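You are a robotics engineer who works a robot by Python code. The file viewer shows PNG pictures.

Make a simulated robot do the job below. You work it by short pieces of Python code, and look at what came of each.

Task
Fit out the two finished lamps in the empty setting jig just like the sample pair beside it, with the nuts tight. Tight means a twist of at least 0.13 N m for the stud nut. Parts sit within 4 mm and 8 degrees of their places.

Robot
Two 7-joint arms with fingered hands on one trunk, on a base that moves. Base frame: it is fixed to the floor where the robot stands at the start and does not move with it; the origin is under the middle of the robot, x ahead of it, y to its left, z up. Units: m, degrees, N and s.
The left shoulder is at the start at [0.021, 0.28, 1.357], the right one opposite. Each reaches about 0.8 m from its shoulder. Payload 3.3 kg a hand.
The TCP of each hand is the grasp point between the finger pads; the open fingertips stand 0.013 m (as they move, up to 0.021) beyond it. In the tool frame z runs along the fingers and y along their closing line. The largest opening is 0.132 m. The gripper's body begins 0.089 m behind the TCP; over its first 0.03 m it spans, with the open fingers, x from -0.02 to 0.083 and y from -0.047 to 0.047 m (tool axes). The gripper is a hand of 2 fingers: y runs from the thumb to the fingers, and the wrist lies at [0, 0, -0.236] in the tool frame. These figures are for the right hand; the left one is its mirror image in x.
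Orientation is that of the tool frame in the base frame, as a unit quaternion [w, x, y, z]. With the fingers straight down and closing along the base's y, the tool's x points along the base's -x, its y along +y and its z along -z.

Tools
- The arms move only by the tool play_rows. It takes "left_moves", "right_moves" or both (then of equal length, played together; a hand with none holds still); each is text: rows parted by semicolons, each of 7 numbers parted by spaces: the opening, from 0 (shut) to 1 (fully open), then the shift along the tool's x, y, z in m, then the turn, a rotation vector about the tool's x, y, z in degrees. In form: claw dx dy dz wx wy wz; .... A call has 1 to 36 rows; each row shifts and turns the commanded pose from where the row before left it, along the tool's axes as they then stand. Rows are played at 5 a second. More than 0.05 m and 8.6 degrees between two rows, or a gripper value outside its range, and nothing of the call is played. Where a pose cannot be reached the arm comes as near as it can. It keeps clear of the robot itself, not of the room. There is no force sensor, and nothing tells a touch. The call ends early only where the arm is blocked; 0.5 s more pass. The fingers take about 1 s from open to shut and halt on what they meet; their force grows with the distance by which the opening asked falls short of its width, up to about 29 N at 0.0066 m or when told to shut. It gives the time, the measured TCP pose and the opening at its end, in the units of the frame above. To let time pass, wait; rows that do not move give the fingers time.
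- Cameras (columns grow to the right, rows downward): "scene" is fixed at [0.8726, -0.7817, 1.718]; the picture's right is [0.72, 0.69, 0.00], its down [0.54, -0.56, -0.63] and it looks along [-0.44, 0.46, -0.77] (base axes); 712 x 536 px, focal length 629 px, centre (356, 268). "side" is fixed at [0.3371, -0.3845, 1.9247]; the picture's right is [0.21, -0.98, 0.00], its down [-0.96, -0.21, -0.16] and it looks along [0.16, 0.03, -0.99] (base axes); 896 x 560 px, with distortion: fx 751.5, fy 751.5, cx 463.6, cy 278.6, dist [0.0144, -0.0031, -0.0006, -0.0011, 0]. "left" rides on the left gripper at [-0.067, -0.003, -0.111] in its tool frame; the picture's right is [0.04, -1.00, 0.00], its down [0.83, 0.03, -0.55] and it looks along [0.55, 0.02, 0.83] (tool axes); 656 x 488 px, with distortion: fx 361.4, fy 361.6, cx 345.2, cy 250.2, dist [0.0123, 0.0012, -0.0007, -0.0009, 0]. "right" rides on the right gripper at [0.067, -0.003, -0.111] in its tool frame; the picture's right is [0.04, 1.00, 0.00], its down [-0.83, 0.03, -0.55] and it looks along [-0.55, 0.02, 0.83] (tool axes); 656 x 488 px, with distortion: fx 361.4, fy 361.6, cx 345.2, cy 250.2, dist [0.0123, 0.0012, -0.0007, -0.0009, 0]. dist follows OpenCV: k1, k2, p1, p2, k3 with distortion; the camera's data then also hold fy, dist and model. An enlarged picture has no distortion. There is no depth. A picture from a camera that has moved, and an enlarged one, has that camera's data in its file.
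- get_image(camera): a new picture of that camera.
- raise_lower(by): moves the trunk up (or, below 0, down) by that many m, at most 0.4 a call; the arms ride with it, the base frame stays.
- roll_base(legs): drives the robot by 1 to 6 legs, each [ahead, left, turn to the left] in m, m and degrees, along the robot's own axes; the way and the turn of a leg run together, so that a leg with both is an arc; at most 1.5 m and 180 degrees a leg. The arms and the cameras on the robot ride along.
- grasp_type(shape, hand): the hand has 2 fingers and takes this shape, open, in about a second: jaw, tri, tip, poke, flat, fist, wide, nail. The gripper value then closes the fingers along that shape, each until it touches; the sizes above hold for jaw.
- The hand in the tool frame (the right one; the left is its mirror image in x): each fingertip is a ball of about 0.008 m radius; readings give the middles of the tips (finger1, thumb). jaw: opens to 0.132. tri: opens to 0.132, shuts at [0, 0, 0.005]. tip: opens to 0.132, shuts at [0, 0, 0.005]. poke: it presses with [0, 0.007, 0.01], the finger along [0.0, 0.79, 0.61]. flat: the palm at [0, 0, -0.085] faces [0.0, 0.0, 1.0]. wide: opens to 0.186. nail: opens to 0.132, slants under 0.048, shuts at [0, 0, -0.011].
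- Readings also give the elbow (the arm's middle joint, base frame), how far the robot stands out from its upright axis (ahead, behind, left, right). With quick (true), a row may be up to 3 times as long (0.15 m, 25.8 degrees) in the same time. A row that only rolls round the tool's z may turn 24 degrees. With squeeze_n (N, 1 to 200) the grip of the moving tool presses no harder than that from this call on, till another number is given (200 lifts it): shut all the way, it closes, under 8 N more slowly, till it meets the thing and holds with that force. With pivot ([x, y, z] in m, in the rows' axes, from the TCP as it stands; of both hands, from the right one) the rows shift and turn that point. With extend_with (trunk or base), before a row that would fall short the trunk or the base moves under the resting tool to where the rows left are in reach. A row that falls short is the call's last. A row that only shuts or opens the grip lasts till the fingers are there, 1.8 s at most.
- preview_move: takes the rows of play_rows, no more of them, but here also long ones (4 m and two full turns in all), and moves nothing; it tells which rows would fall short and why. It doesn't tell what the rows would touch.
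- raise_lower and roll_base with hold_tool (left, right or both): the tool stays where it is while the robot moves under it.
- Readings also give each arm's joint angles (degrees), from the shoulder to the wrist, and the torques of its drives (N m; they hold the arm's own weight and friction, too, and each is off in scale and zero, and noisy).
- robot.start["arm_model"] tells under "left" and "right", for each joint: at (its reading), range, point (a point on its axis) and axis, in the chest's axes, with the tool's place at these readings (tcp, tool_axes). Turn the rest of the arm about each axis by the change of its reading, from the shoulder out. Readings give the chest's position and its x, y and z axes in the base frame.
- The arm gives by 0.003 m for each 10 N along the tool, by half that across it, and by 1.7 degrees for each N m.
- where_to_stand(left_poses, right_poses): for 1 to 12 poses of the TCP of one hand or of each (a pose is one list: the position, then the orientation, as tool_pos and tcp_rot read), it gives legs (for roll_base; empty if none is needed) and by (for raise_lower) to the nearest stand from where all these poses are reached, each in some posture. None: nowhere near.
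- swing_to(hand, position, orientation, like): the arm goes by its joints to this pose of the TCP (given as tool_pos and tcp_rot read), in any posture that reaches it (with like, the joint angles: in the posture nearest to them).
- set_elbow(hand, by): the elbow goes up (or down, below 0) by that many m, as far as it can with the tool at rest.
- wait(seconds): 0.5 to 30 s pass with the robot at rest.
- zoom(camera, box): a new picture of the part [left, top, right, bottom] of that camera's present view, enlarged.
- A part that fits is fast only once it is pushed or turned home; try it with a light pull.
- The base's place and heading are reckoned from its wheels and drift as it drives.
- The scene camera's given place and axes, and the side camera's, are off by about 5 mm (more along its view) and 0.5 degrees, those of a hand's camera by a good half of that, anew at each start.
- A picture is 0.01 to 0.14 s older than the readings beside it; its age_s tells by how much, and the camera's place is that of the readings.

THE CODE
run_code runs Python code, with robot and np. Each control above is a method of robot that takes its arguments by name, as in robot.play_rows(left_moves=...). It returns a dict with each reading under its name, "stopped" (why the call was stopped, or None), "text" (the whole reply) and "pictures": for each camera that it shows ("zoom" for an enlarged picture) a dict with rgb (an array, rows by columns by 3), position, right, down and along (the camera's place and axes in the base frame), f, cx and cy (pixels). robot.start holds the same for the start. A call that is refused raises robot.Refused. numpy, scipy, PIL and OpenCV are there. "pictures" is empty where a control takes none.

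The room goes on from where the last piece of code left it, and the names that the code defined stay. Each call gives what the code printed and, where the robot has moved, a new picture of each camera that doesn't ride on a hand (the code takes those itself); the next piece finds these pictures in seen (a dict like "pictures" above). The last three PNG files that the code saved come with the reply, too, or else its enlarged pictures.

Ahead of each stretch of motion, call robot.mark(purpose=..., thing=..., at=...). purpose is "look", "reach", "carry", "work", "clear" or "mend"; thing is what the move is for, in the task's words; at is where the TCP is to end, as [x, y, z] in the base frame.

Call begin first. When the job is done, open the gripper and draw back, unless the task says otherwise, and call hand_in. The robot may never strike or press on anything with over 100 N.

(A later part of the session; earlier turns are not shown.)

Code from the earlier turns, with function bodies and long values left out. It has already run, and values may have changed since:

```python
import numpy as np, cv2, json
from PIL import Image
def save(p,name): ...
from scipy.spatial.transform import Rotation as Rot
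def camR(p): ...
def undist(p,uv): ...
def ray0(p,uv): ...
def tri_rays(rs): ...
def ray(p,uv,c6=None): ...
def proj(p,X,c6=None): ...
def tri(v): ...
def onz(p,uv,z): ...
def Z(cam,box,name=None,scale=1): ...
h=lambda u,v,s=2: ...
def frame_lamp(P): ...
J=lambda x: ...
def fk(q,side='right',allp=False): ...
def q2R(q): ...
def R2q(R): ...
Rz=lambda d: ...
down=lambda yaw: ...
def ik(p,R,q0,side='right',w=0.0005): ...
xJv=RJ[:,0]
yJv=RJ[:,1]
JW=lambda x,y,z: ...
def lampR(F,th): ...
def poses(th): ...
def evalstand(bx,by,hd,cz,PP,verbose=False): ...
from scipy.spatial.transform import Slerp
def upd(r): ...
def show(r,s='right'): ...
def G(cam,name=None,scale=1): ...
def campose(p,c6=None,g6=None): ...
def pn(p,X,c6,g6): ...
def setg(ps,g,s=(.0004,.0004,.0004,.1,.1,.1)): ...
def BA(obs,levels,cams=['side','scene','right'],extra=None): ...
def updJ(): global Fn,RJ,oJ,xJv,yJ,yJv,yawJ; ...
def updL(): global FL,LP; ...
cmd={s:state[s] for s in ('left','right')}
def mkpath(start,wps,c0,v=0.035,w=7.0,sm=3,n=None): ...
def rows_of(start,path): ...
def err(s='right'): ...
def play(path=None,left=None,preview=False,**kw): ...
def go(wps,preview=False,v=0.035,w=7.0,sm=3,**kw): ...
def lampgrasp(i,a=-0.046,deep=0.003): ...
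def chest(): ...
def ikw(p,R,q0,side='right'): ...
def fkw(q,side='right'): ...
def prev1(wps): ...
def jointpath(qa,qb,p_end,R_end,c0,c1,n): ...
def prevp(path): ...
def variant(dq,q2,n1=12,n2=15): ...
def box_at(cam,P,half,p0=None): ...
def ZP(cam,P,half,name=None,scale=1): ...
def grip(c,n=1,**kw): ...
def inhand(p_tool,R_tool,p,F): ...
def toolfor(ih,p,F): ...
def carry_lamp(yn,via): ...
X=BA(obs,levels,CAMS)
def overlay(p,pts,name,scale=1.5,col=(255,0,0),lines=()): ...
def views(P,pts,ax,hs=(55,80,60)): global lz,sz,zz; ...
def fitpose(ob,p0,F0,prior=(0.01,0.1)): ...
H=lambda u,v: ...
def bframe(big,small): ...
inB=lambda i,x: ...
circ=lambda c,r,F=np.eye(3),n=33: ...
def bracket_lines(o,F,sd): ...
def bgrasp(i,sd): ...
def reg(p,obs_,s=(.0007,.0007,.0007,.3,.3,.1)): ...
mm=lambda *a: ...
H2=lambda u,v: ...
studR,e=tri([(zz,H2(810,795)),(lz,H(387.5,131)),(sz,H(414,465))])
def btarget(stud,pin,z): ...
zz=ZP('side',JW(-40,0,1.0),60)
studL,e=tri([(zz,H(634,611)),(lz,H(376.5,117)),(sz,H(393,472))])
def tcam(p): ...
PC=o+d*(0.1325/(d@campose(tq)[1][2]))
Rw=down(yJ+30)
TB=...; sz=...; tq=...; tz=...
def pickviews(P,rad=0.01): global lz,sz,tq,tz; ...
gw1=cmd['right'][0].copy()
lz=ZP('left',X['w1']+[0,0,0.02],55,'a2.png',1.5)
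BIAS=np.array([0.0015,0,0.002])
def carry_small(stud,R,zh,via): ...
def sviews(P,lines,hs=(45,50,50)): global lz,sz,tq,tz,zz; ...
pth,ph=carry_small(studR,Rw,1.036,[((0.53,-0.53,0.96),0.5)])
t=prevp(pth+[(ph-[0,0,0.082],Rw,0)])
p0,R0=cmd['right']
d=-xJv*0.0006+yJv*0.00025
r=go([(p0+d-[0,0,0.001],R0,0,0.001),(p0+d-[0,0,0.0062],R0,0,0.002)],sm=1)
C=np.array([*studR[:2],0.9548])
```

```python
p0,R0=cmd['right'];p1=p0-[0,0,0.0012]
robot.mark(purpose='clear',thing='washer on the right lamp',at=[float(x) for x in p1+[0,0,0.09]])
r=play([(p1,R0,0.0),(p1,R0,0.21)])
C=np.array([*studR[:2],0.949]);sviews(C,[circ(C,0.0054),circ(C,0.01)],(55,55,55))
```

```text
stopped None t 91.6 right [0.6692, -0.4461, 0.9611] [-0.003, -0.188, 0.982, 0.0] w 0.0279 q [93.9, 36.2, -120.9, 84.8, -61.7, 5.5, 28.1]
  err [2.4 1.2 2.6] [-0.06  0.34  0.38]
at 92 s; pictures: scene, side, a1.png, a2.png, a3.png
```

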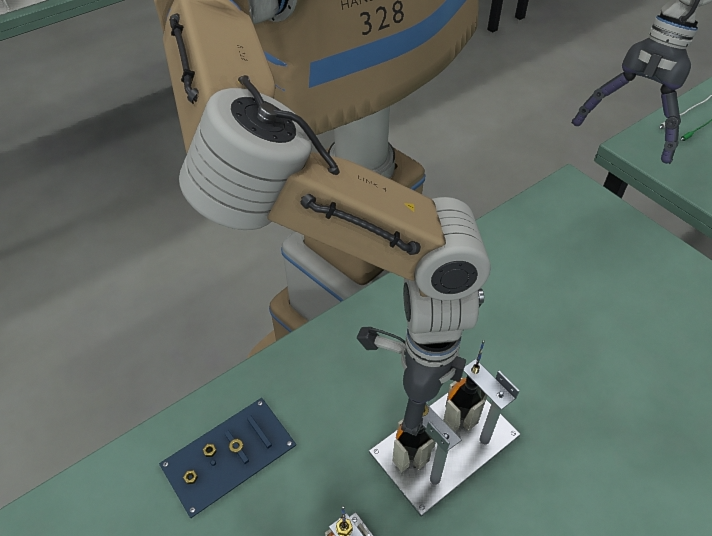

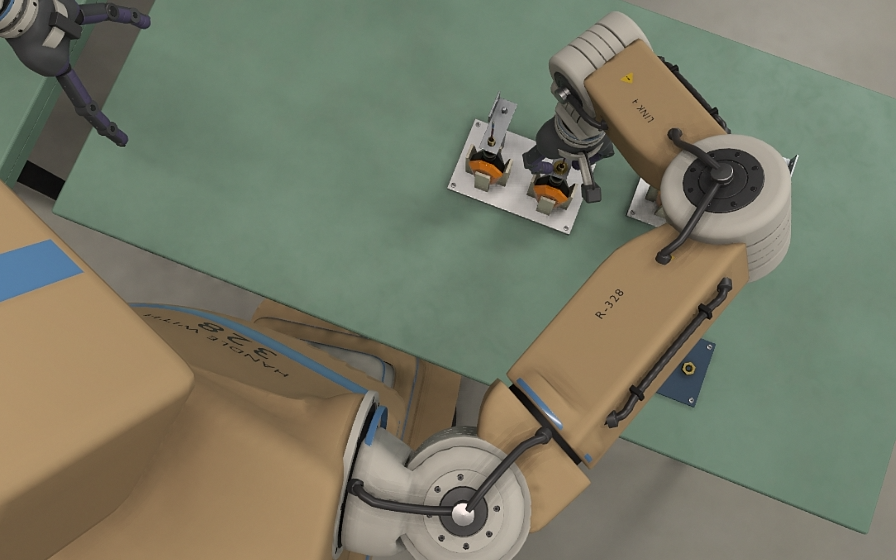

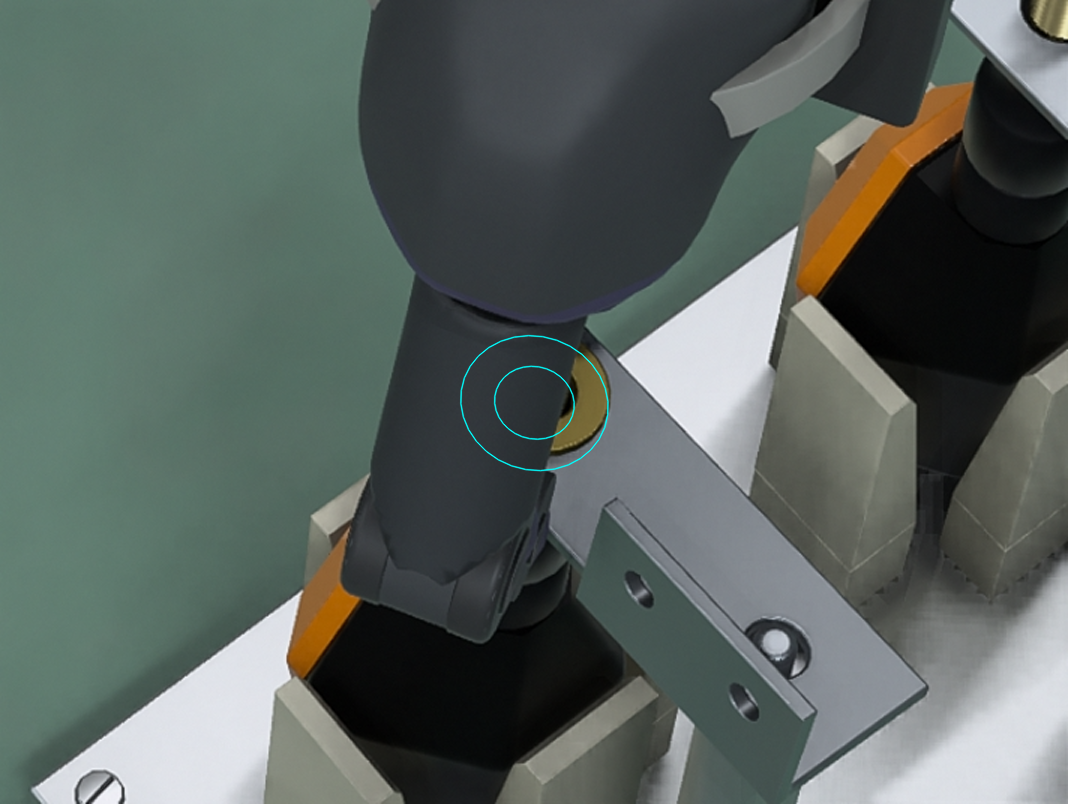

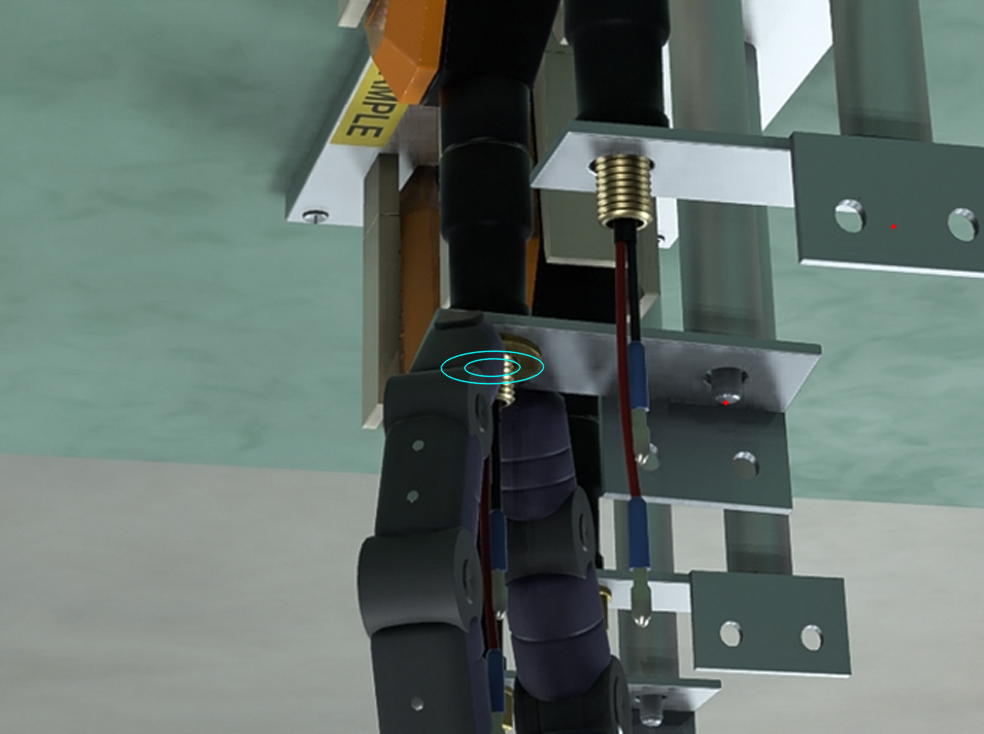

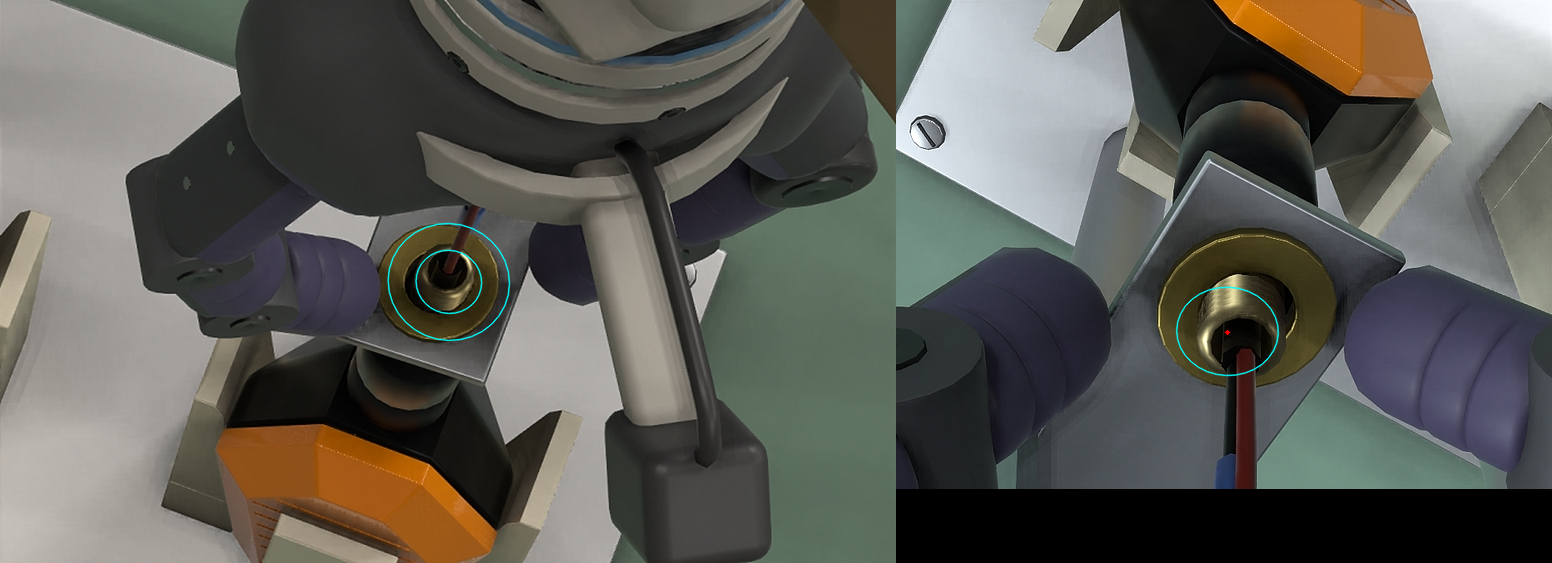

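```python
placeR=cmd['right'][0].copy()
gw=gw1+X['w2']-X['w1']+[0,0,0.0002]
p0,R0=cmd['right']
wps=[(p0+[0,0,0.01],R0,0.21,0.008),(p0+[0,0,0.09],R0,0.21,0.025),(JW(-110,-130,1.045),Rw,0.2),(gw+[0.02,0.02,0.09],Rw,0.19),(gw+[0,0,0.05],Rw,0.19,0.03),(gw+[0,0,0.0168],Rw,0.19,0.02)]
pth=mkpath(cmd['right'],wps,0.21,v=0.04,w=7.5,sm=3)
for p,R,c in pth[:10]: print(J(p))
t=prevp(pth+[(gw,Rw,0.15)]);print(len(pth),t,gw)
if t.startswith('every'):
    robot.mark(purpose='reach',thing='second washer',at=[float(x) for x in gw])
    r=play(pth)
    tz=Z('right',TB);tq=tcam(tz);overlay(tq,[PC],'a1.png',1.5,lines=[circ(PC+[0,0,0.0168],0.01),circ(PC+[0,0,0.0168],0.0054)])
    sz=ZP('scene',JW(-30,-55,0.96),60,'a2.png',1.5)
    lz=ZP('left',JW(-30,-55,0.96),55,'a3.png',1.5)
```

```text
[-50.  -99.9 960.1]
[-50.  -99.9 966.7]
[-50.  -99.9 982.1]
[ -50.   -99.9 1004.1]
[ -51.6 -100.7 1027.2]
[ -64.7 -107.3 1041.6]
[ -89.  -121.5 1043.5]
[-114.6 -142.9 1031. ]
[-133.4 -167.7 1010.1]
[-149.5 -193.7  986. ]
18 every row is in reach [ 0.4674 -0.6233  0.8149]
stopped None t 96.3 right [0.4687, -0.6238, 0.8341] [-0.003, -0.188, 0.982, 0.0] w 0.0268 q [70.0, 74.3, -124.4, 96.5, -36.7, -10.6, -2.4]
  err [ 1.3 -0.5  2.4] [-0.06  0.34  0.38]
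at 96 s; pictures: scene, side, a1.png, a2.png, a3.png
```

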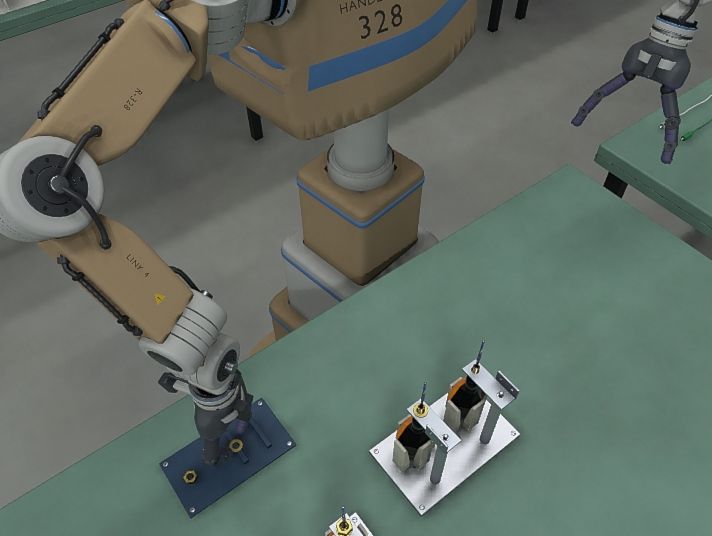

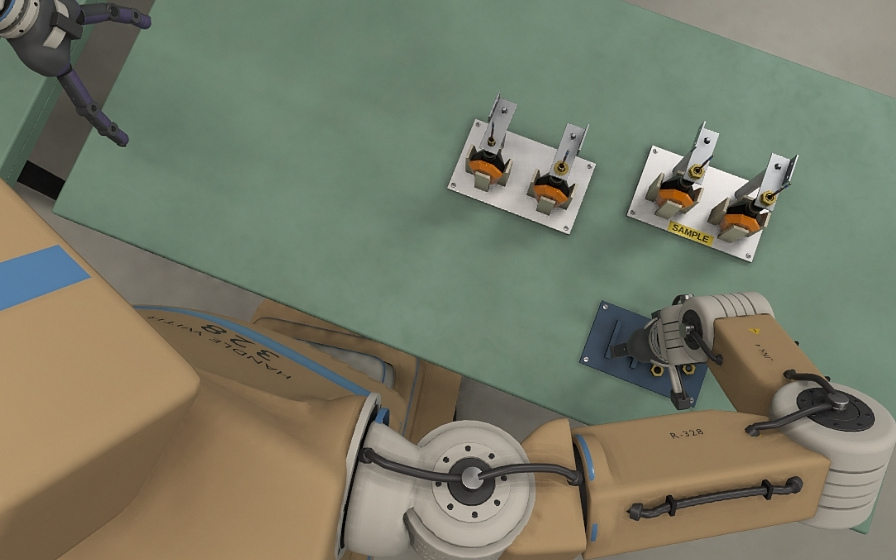

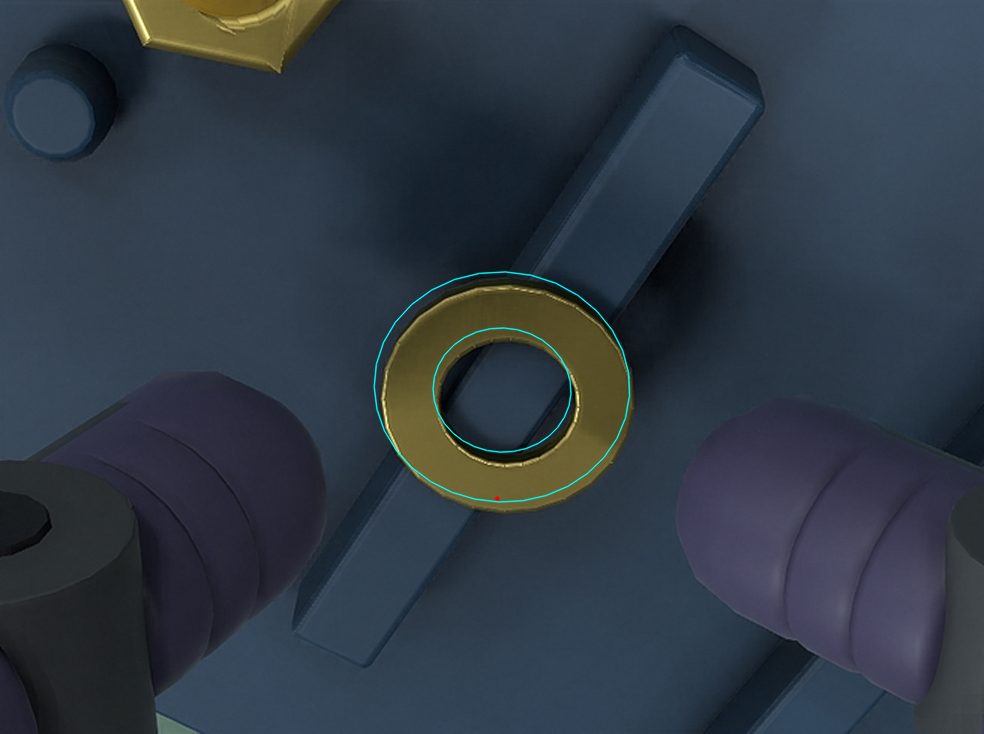

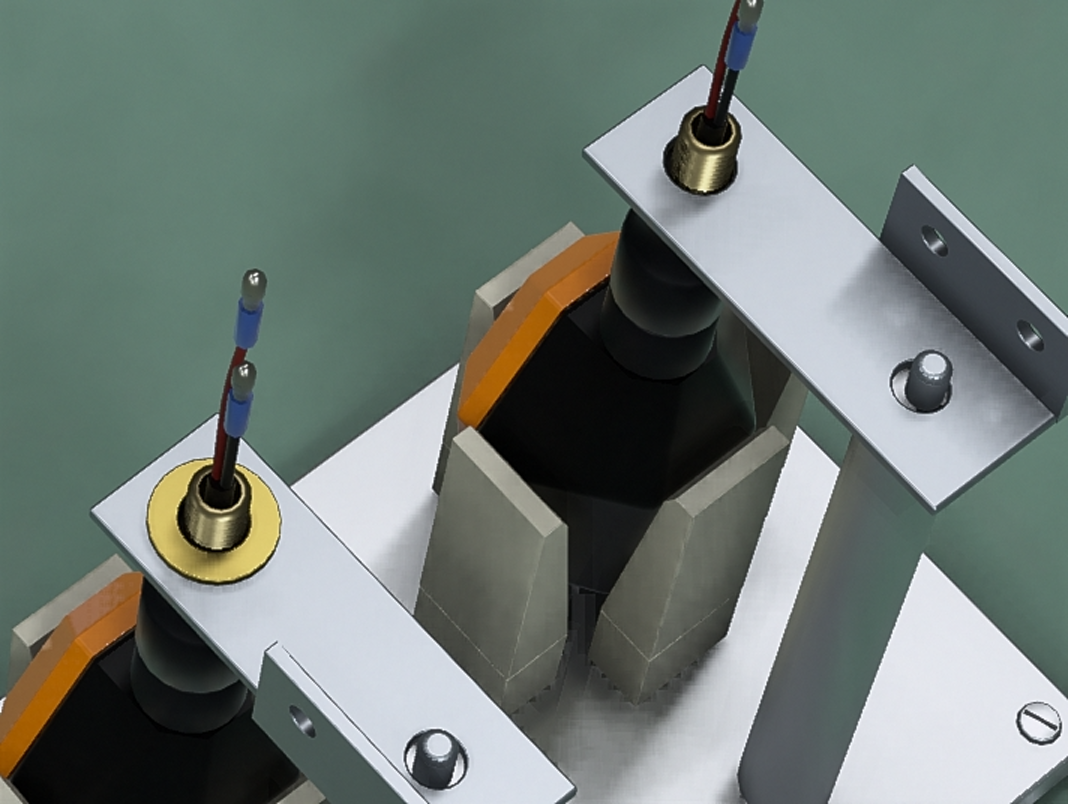

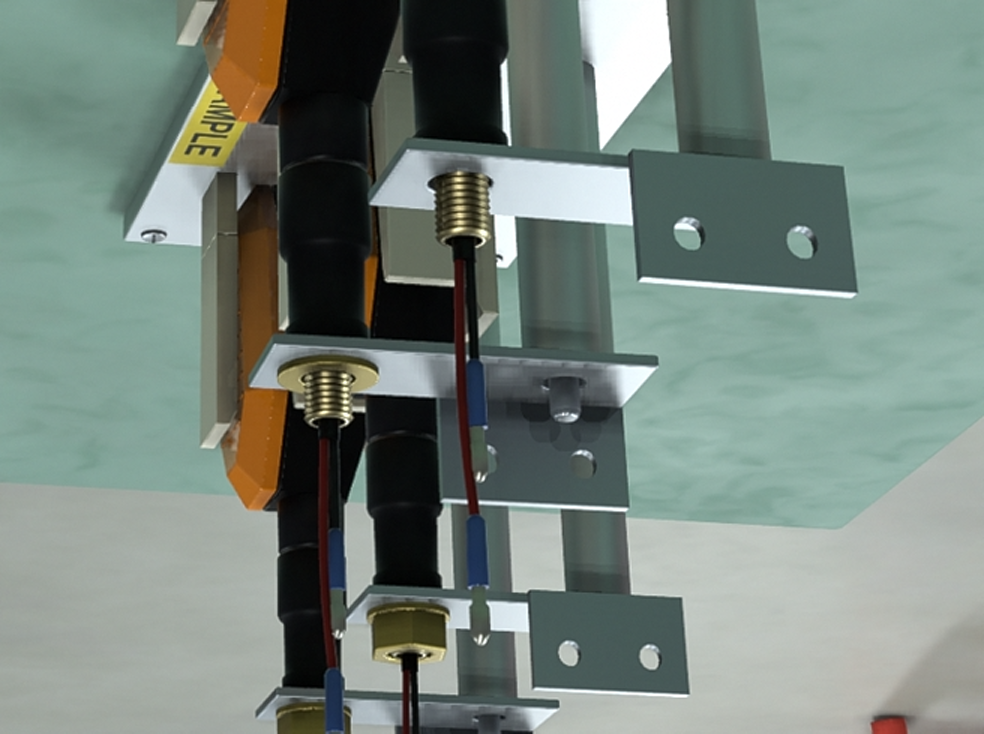

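```python
p0,R0=cmd['right'];d=R0@np.array([-0.0003,0.0003,0])
r=go([(p0+d-[0,0,0.006],R0,0.19,0.006),(p0+d-[0,0,0.017],R0,0.19,0.005)],sm=2)
t0=Z('right',TB)
L_=[circ(PC,0.01),circ(PC,0.0054)]
def ringcenter(p):
    hsv=cv2.cvtColor(p['rgb'],cv2.COLOR_RGB2HSV);m=((hsv[...,0]>15)&(hsv[...,0]<35)&(hsv[...,1]>90)&(hsv[...,2]>45)).astype(np.uint8)
    n,lab,st,ce=cv2.connectedComponentsWithStats(m);u=proj(tcam(p),PC)
    i=min((i for i in range(1,n) if st[i,4]>2000),key=lambda i:np.linalg.norm(ce[i]-u))
    x,y,w,hh=st[i,:4];return np.array([x+w/2-.5,y+hh/2-.5])-u,w,hh
c=ringcenter(t0);print(c)
if np.abs(c[0]).max()<10:
    r=grip(0.0,squeeze_n=6)
    robot.mark(purpose='carry',thing='washer onto the left lamp',at=[float(x) for x in studL])
    p0,R0=cmd['right']
    r=go([(p0+[0,0,0.03],R0,0,0.008)],sm=2)
t1=Z('right',TB)
Image.fromarray(np.hstack([overlay(tcam(t),[PC],None,1,lines=L_) for t in (t0,t1)])).save('a1.png')
```

```text
stopped None t 97.8 right [0.4693, -0.6226, 0.8183] [-0.003, -0.188, 0.982, 0.0] w 0.0256 q [66.9, 71.6, -124.7, 93.2, -33.5, -9.9, -2.3]
  err [1.7 0.3 3.6] [-0.06  0.34  0.38]
(array([ 1.9881, -3.8873]), np.int32(187), np.int32(163))
stopped None t 98.5 right [0.471, -0.6229, 0.8182] [-0.002, -0.188, 0.982, -0.001] w 0.0141 q [67.0, 71.7, -124.6, 93.3, -33.6, -9.9, -2.3]
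  err [3.4 0.  3.5] [-0.15  0.2   0.38]
stopped None t 100.0 right [0.4689, -0.6233, 0.8462] [-0.002, -0.188, 0.982, 0.0] w 0.0155 q [71.4, 76.3, -122.8, 98.7, -39.7, -11.1, -2.5]
  err [ 1.3 -0.4  1.5] [-0.04  0.23  0.38]
at 100 s; pictures: scene, side, a1.png
```

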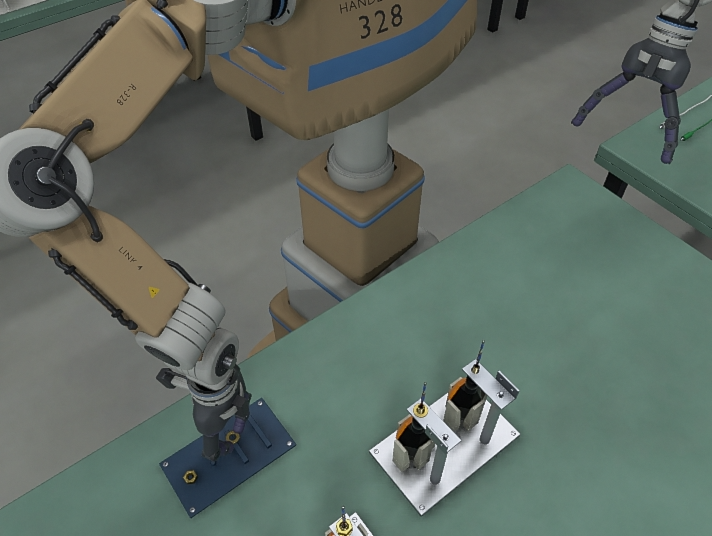

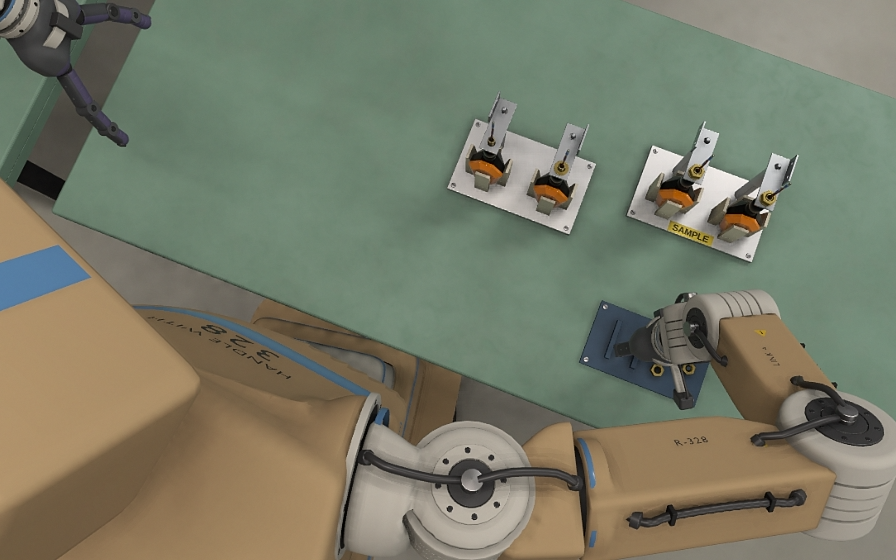

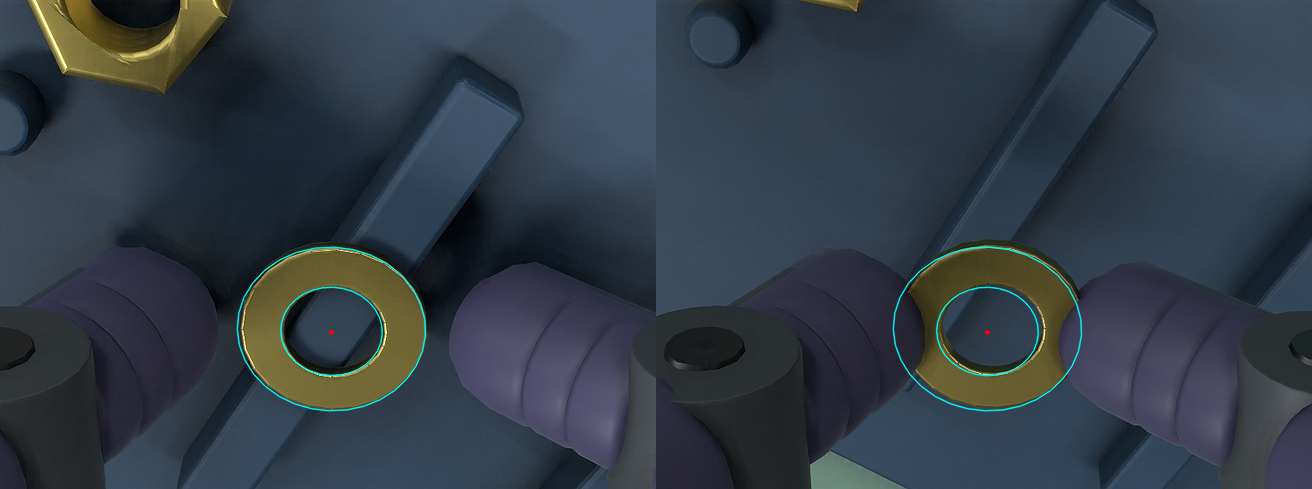

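```python
BIAS=np.array([0.0028,0.0,-0.001])
pth,ph=carry_small(studL,Rw,1.034,[((0.53,-0.52,0.96),0.5),(JW(-125,-40,1.03),1)])
for p,R,c in pth[::2]: print(J(p))
t=prevp(pth+[(ph-[0,0,0.08],Rw,0)]);print(len(pth),t)
if t.startswith('every'):
    r=play(pth)
    C=np.array([*studL[:2],1.034]);sviews(C-[0,0,0.03],[circ(C,0.0054),circ(C,0.01),[C,studL]],(55,62,55))
```

```text
[-218.3 -298.8  849.8]
[-203.8 -263.9  885.9]
[-185.  -218.4  933. ]
[-166.  -166.7  971.3]
[-146.8 -107.5  999. ]
[-127.4  -48.1 1026. ]
[-102.    -4.3 1043.4]
[ -66.     0.9 1041. ]
[ -50.4    0.9 1038.9]
17 every row is in reach
stopped None t 104.4 right [0.6833, -0.3472, 1.0395] [-0.002, -0.188, 0.982, -0.001] w 0.0155 q [102.9, 22.8, -115.1, 86.0, -70.7, 13.1, 41.8]
  err [1.6 0.4 0.6] [-0.15  0.2   0.38]
at 104 s; pictures: scene, side, a1.png, a2.png, a3.png
```

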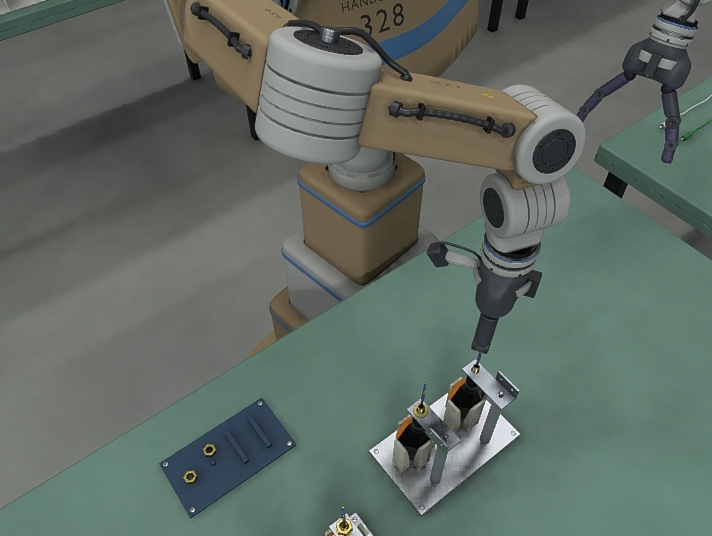

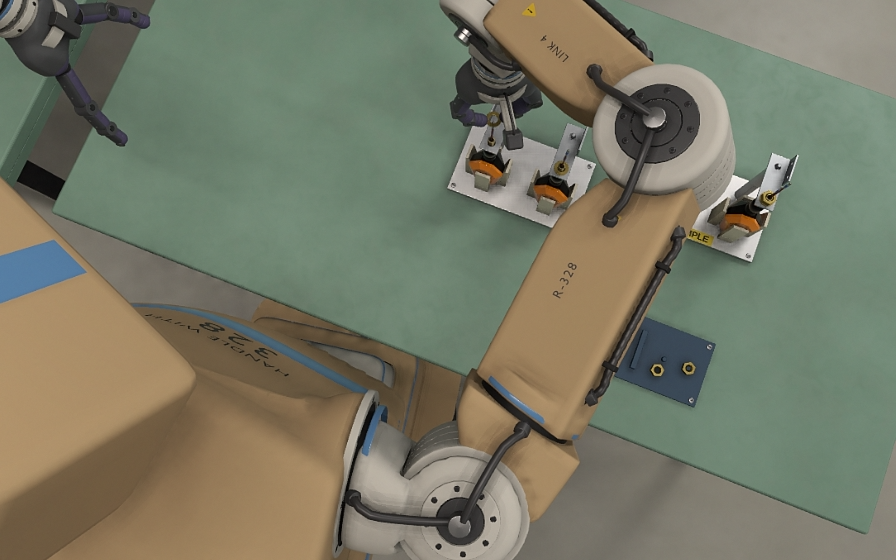

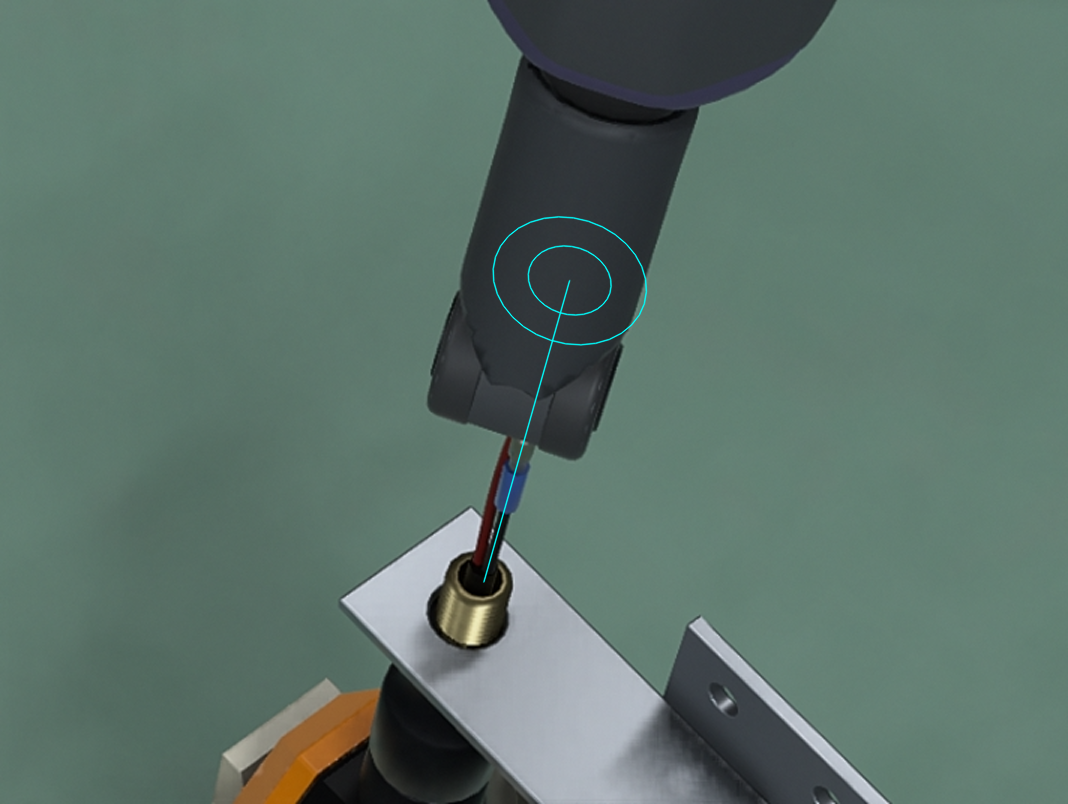

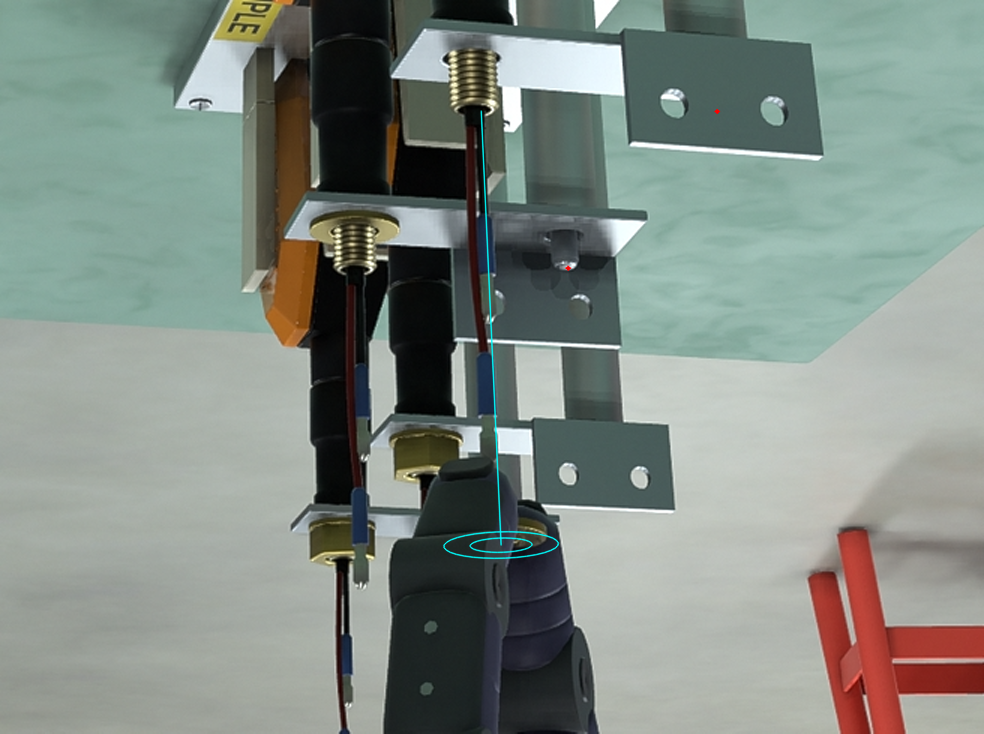

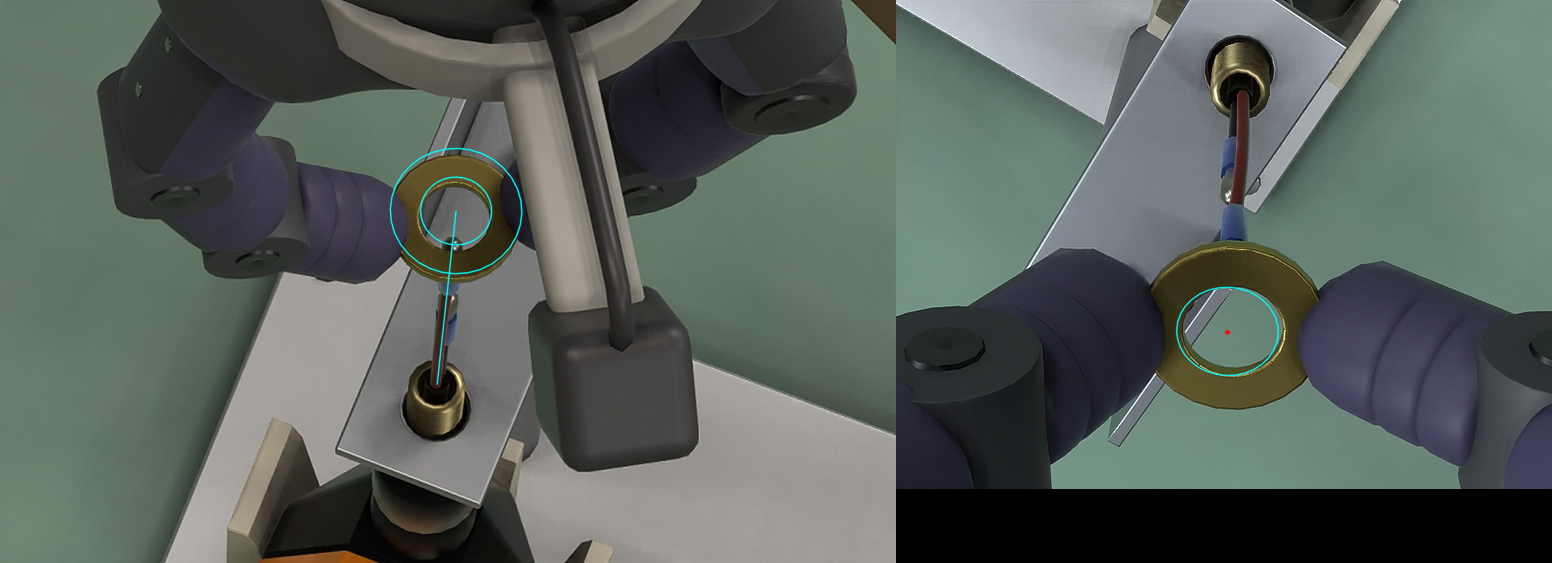

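```python
p0,R0=cmd['right'];d=0*xJv
r=go([(p0+d-[0,0,0.008],R0,0,0.007),(p0+d-[0,0,0.062],R0,0,0.012),(p0+d-[0,0,0.0715],R0,0,0.006)],sm=2)
studL2=studL-xJv*0.0007
C=np.array([*studL2[:2],0.961]);sviews(C,[circ(C,0.0054),circ(C,0.01)],(55,55,55))
```

```text
stopped None t 106.5 right [0.6833, -0.3487, 0.9673] [-0.002, -0.188, 0.982, -0.001] w 0.0155 q [94.3, 20.6, -119.3, 80.7, -63.1, 8.2, 39.9]
  err [ 1.6 -1.1 -0.1] [-0.15  0.2   0.38]
at 107 s; pictures: scene, side, a1.png, a2.png, a3.png
```

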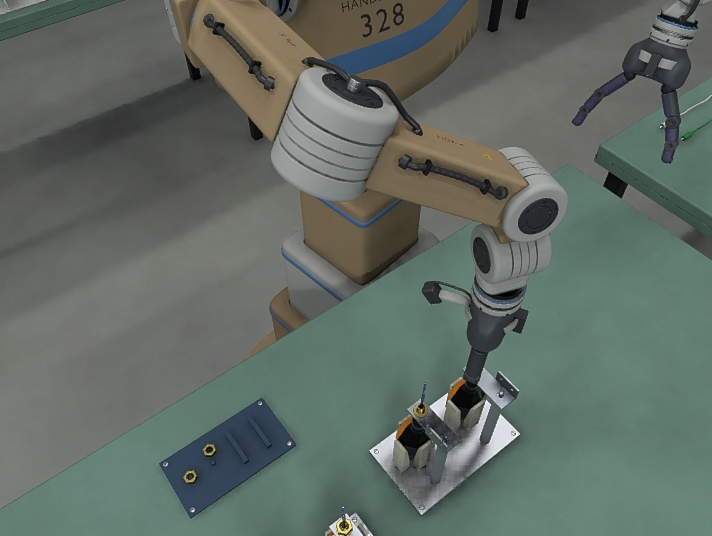

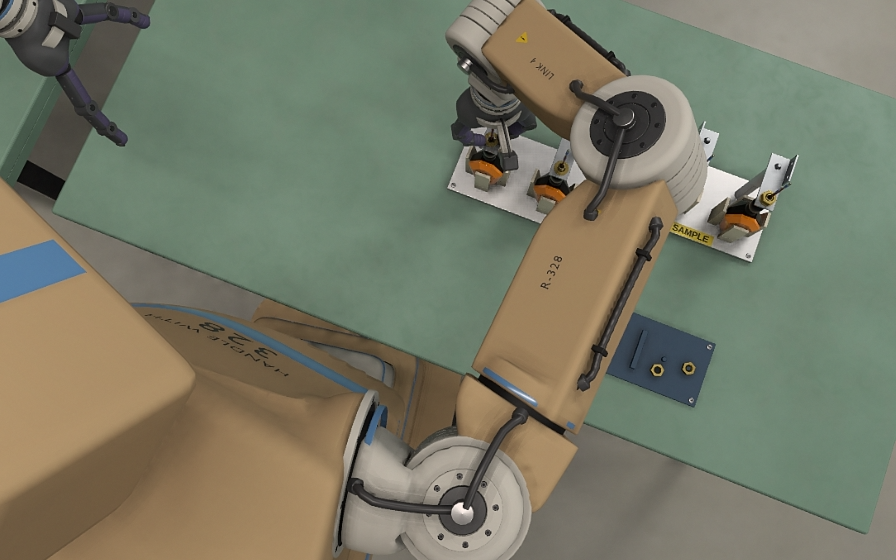

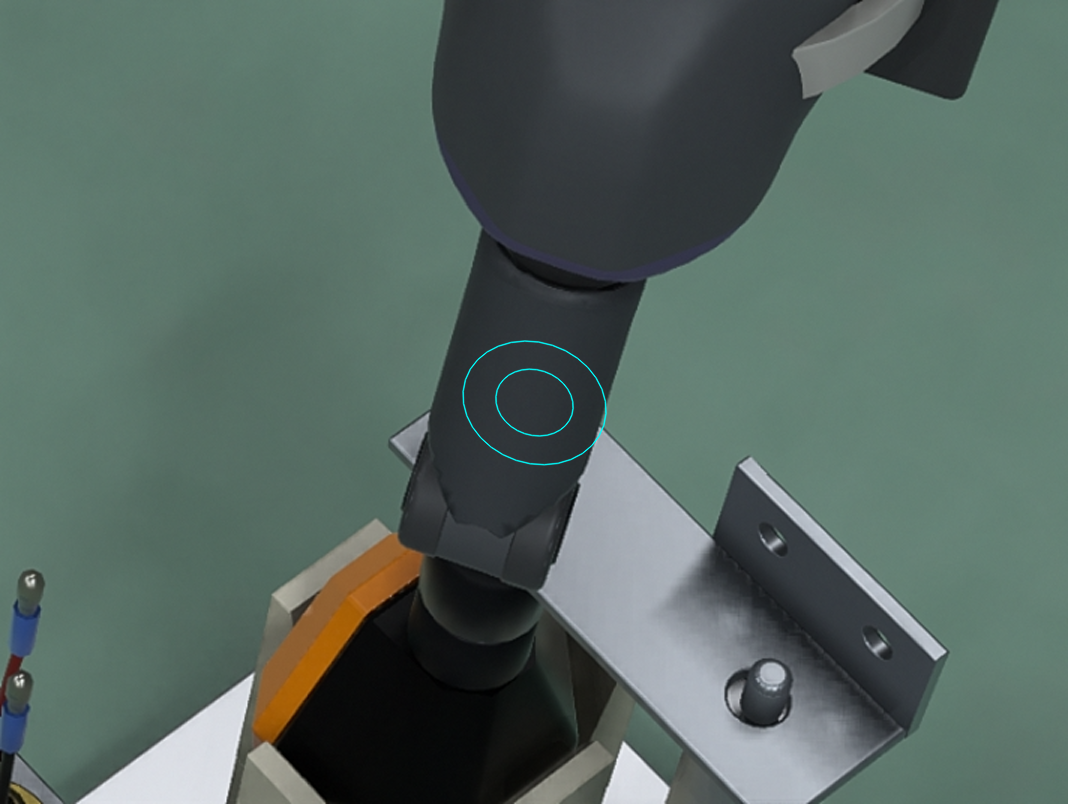

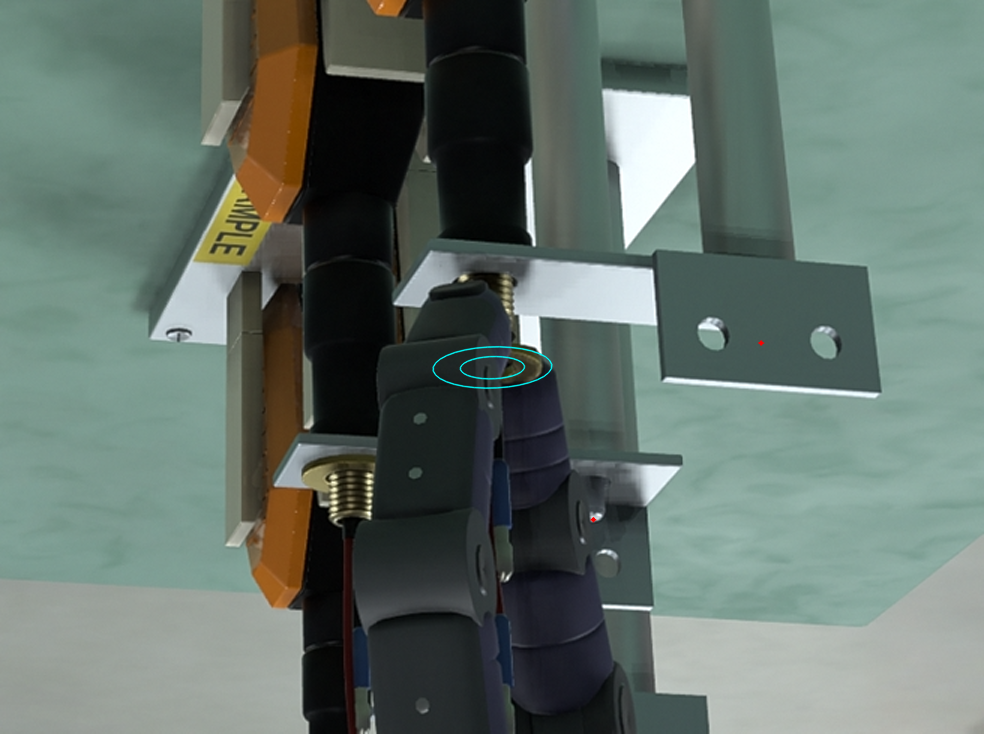

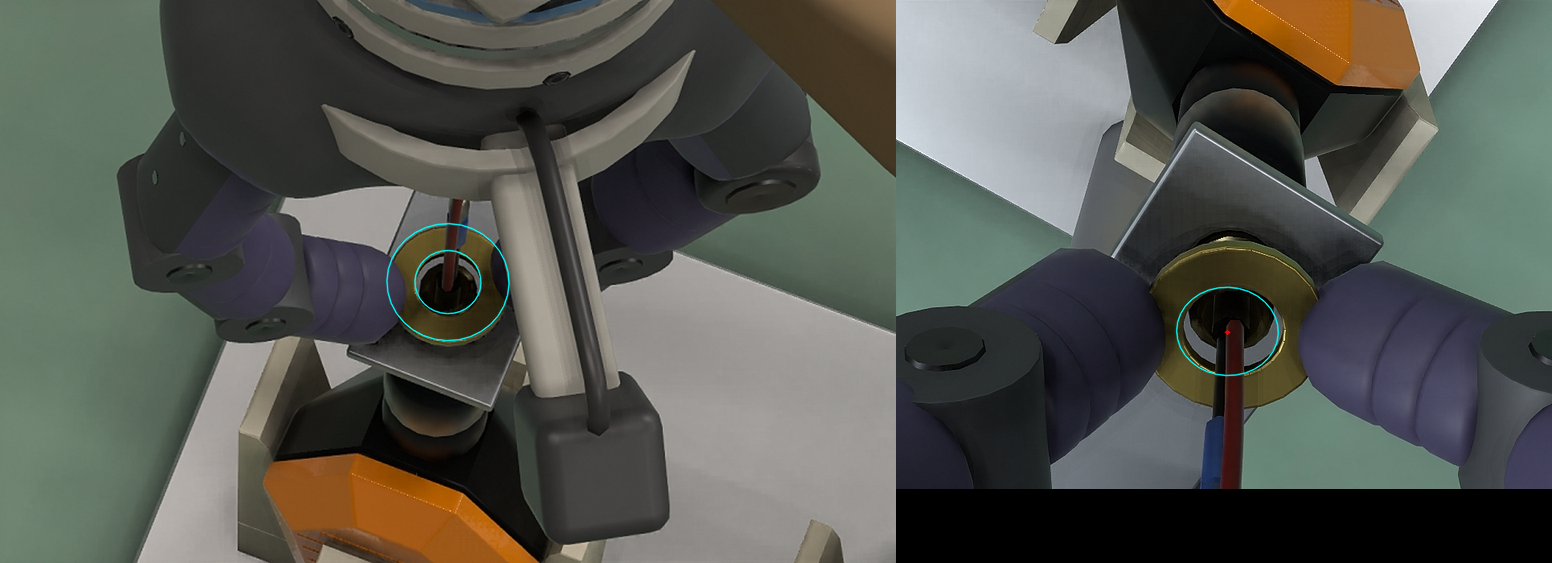

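```python
p0,R0=cmd['right']
r=go([(p0-[0,0,0.0058],R0,0,0.002)],sm=1)
t0=Z('right',TB)
robot.mark(purpose='clear',thing='washer on the left lamp',at=[float(x) for x in p0+[0,0,0.085]])
r=grip(0.2)
t1=Z('right',TB)
Image.fromarray(np.hstack([t0['rgb'],t1['rgb']])).save('a1.png')
lz=ZP('left',studL,55,'a2.png',1.5)
placeL=cmd['right'][0].copy()
sn=Z('scene',[170,425,280,507],'a3.png',1.5)
```

```text
stopped None t 107.6 right [0.6838, -0.3476, 0.9629] [-0.002, -0.188, 0.982, -0.001] w 0.0159 q [93.6, 20.4, -119.4, 80.0, -62.6, 7.8, 39.7]
  err [ 2.1 -0.   1.3] [-0.15  0.2   0.38]
stopped None t 108.8 right [0.6836, -0.3476, 0.9625] [-0.002, -0.188, 0.982, -0.001] w 0.0267 q [93.5, 20.4, -119.5, 80.0, -62.6, 7.8, 39.7]
  err [ 1.9 -0.   0.9] [-0.15  0.2   0.38]
at 109 s; pictures: scene, side, a1.png, a2.png, a3.png
```

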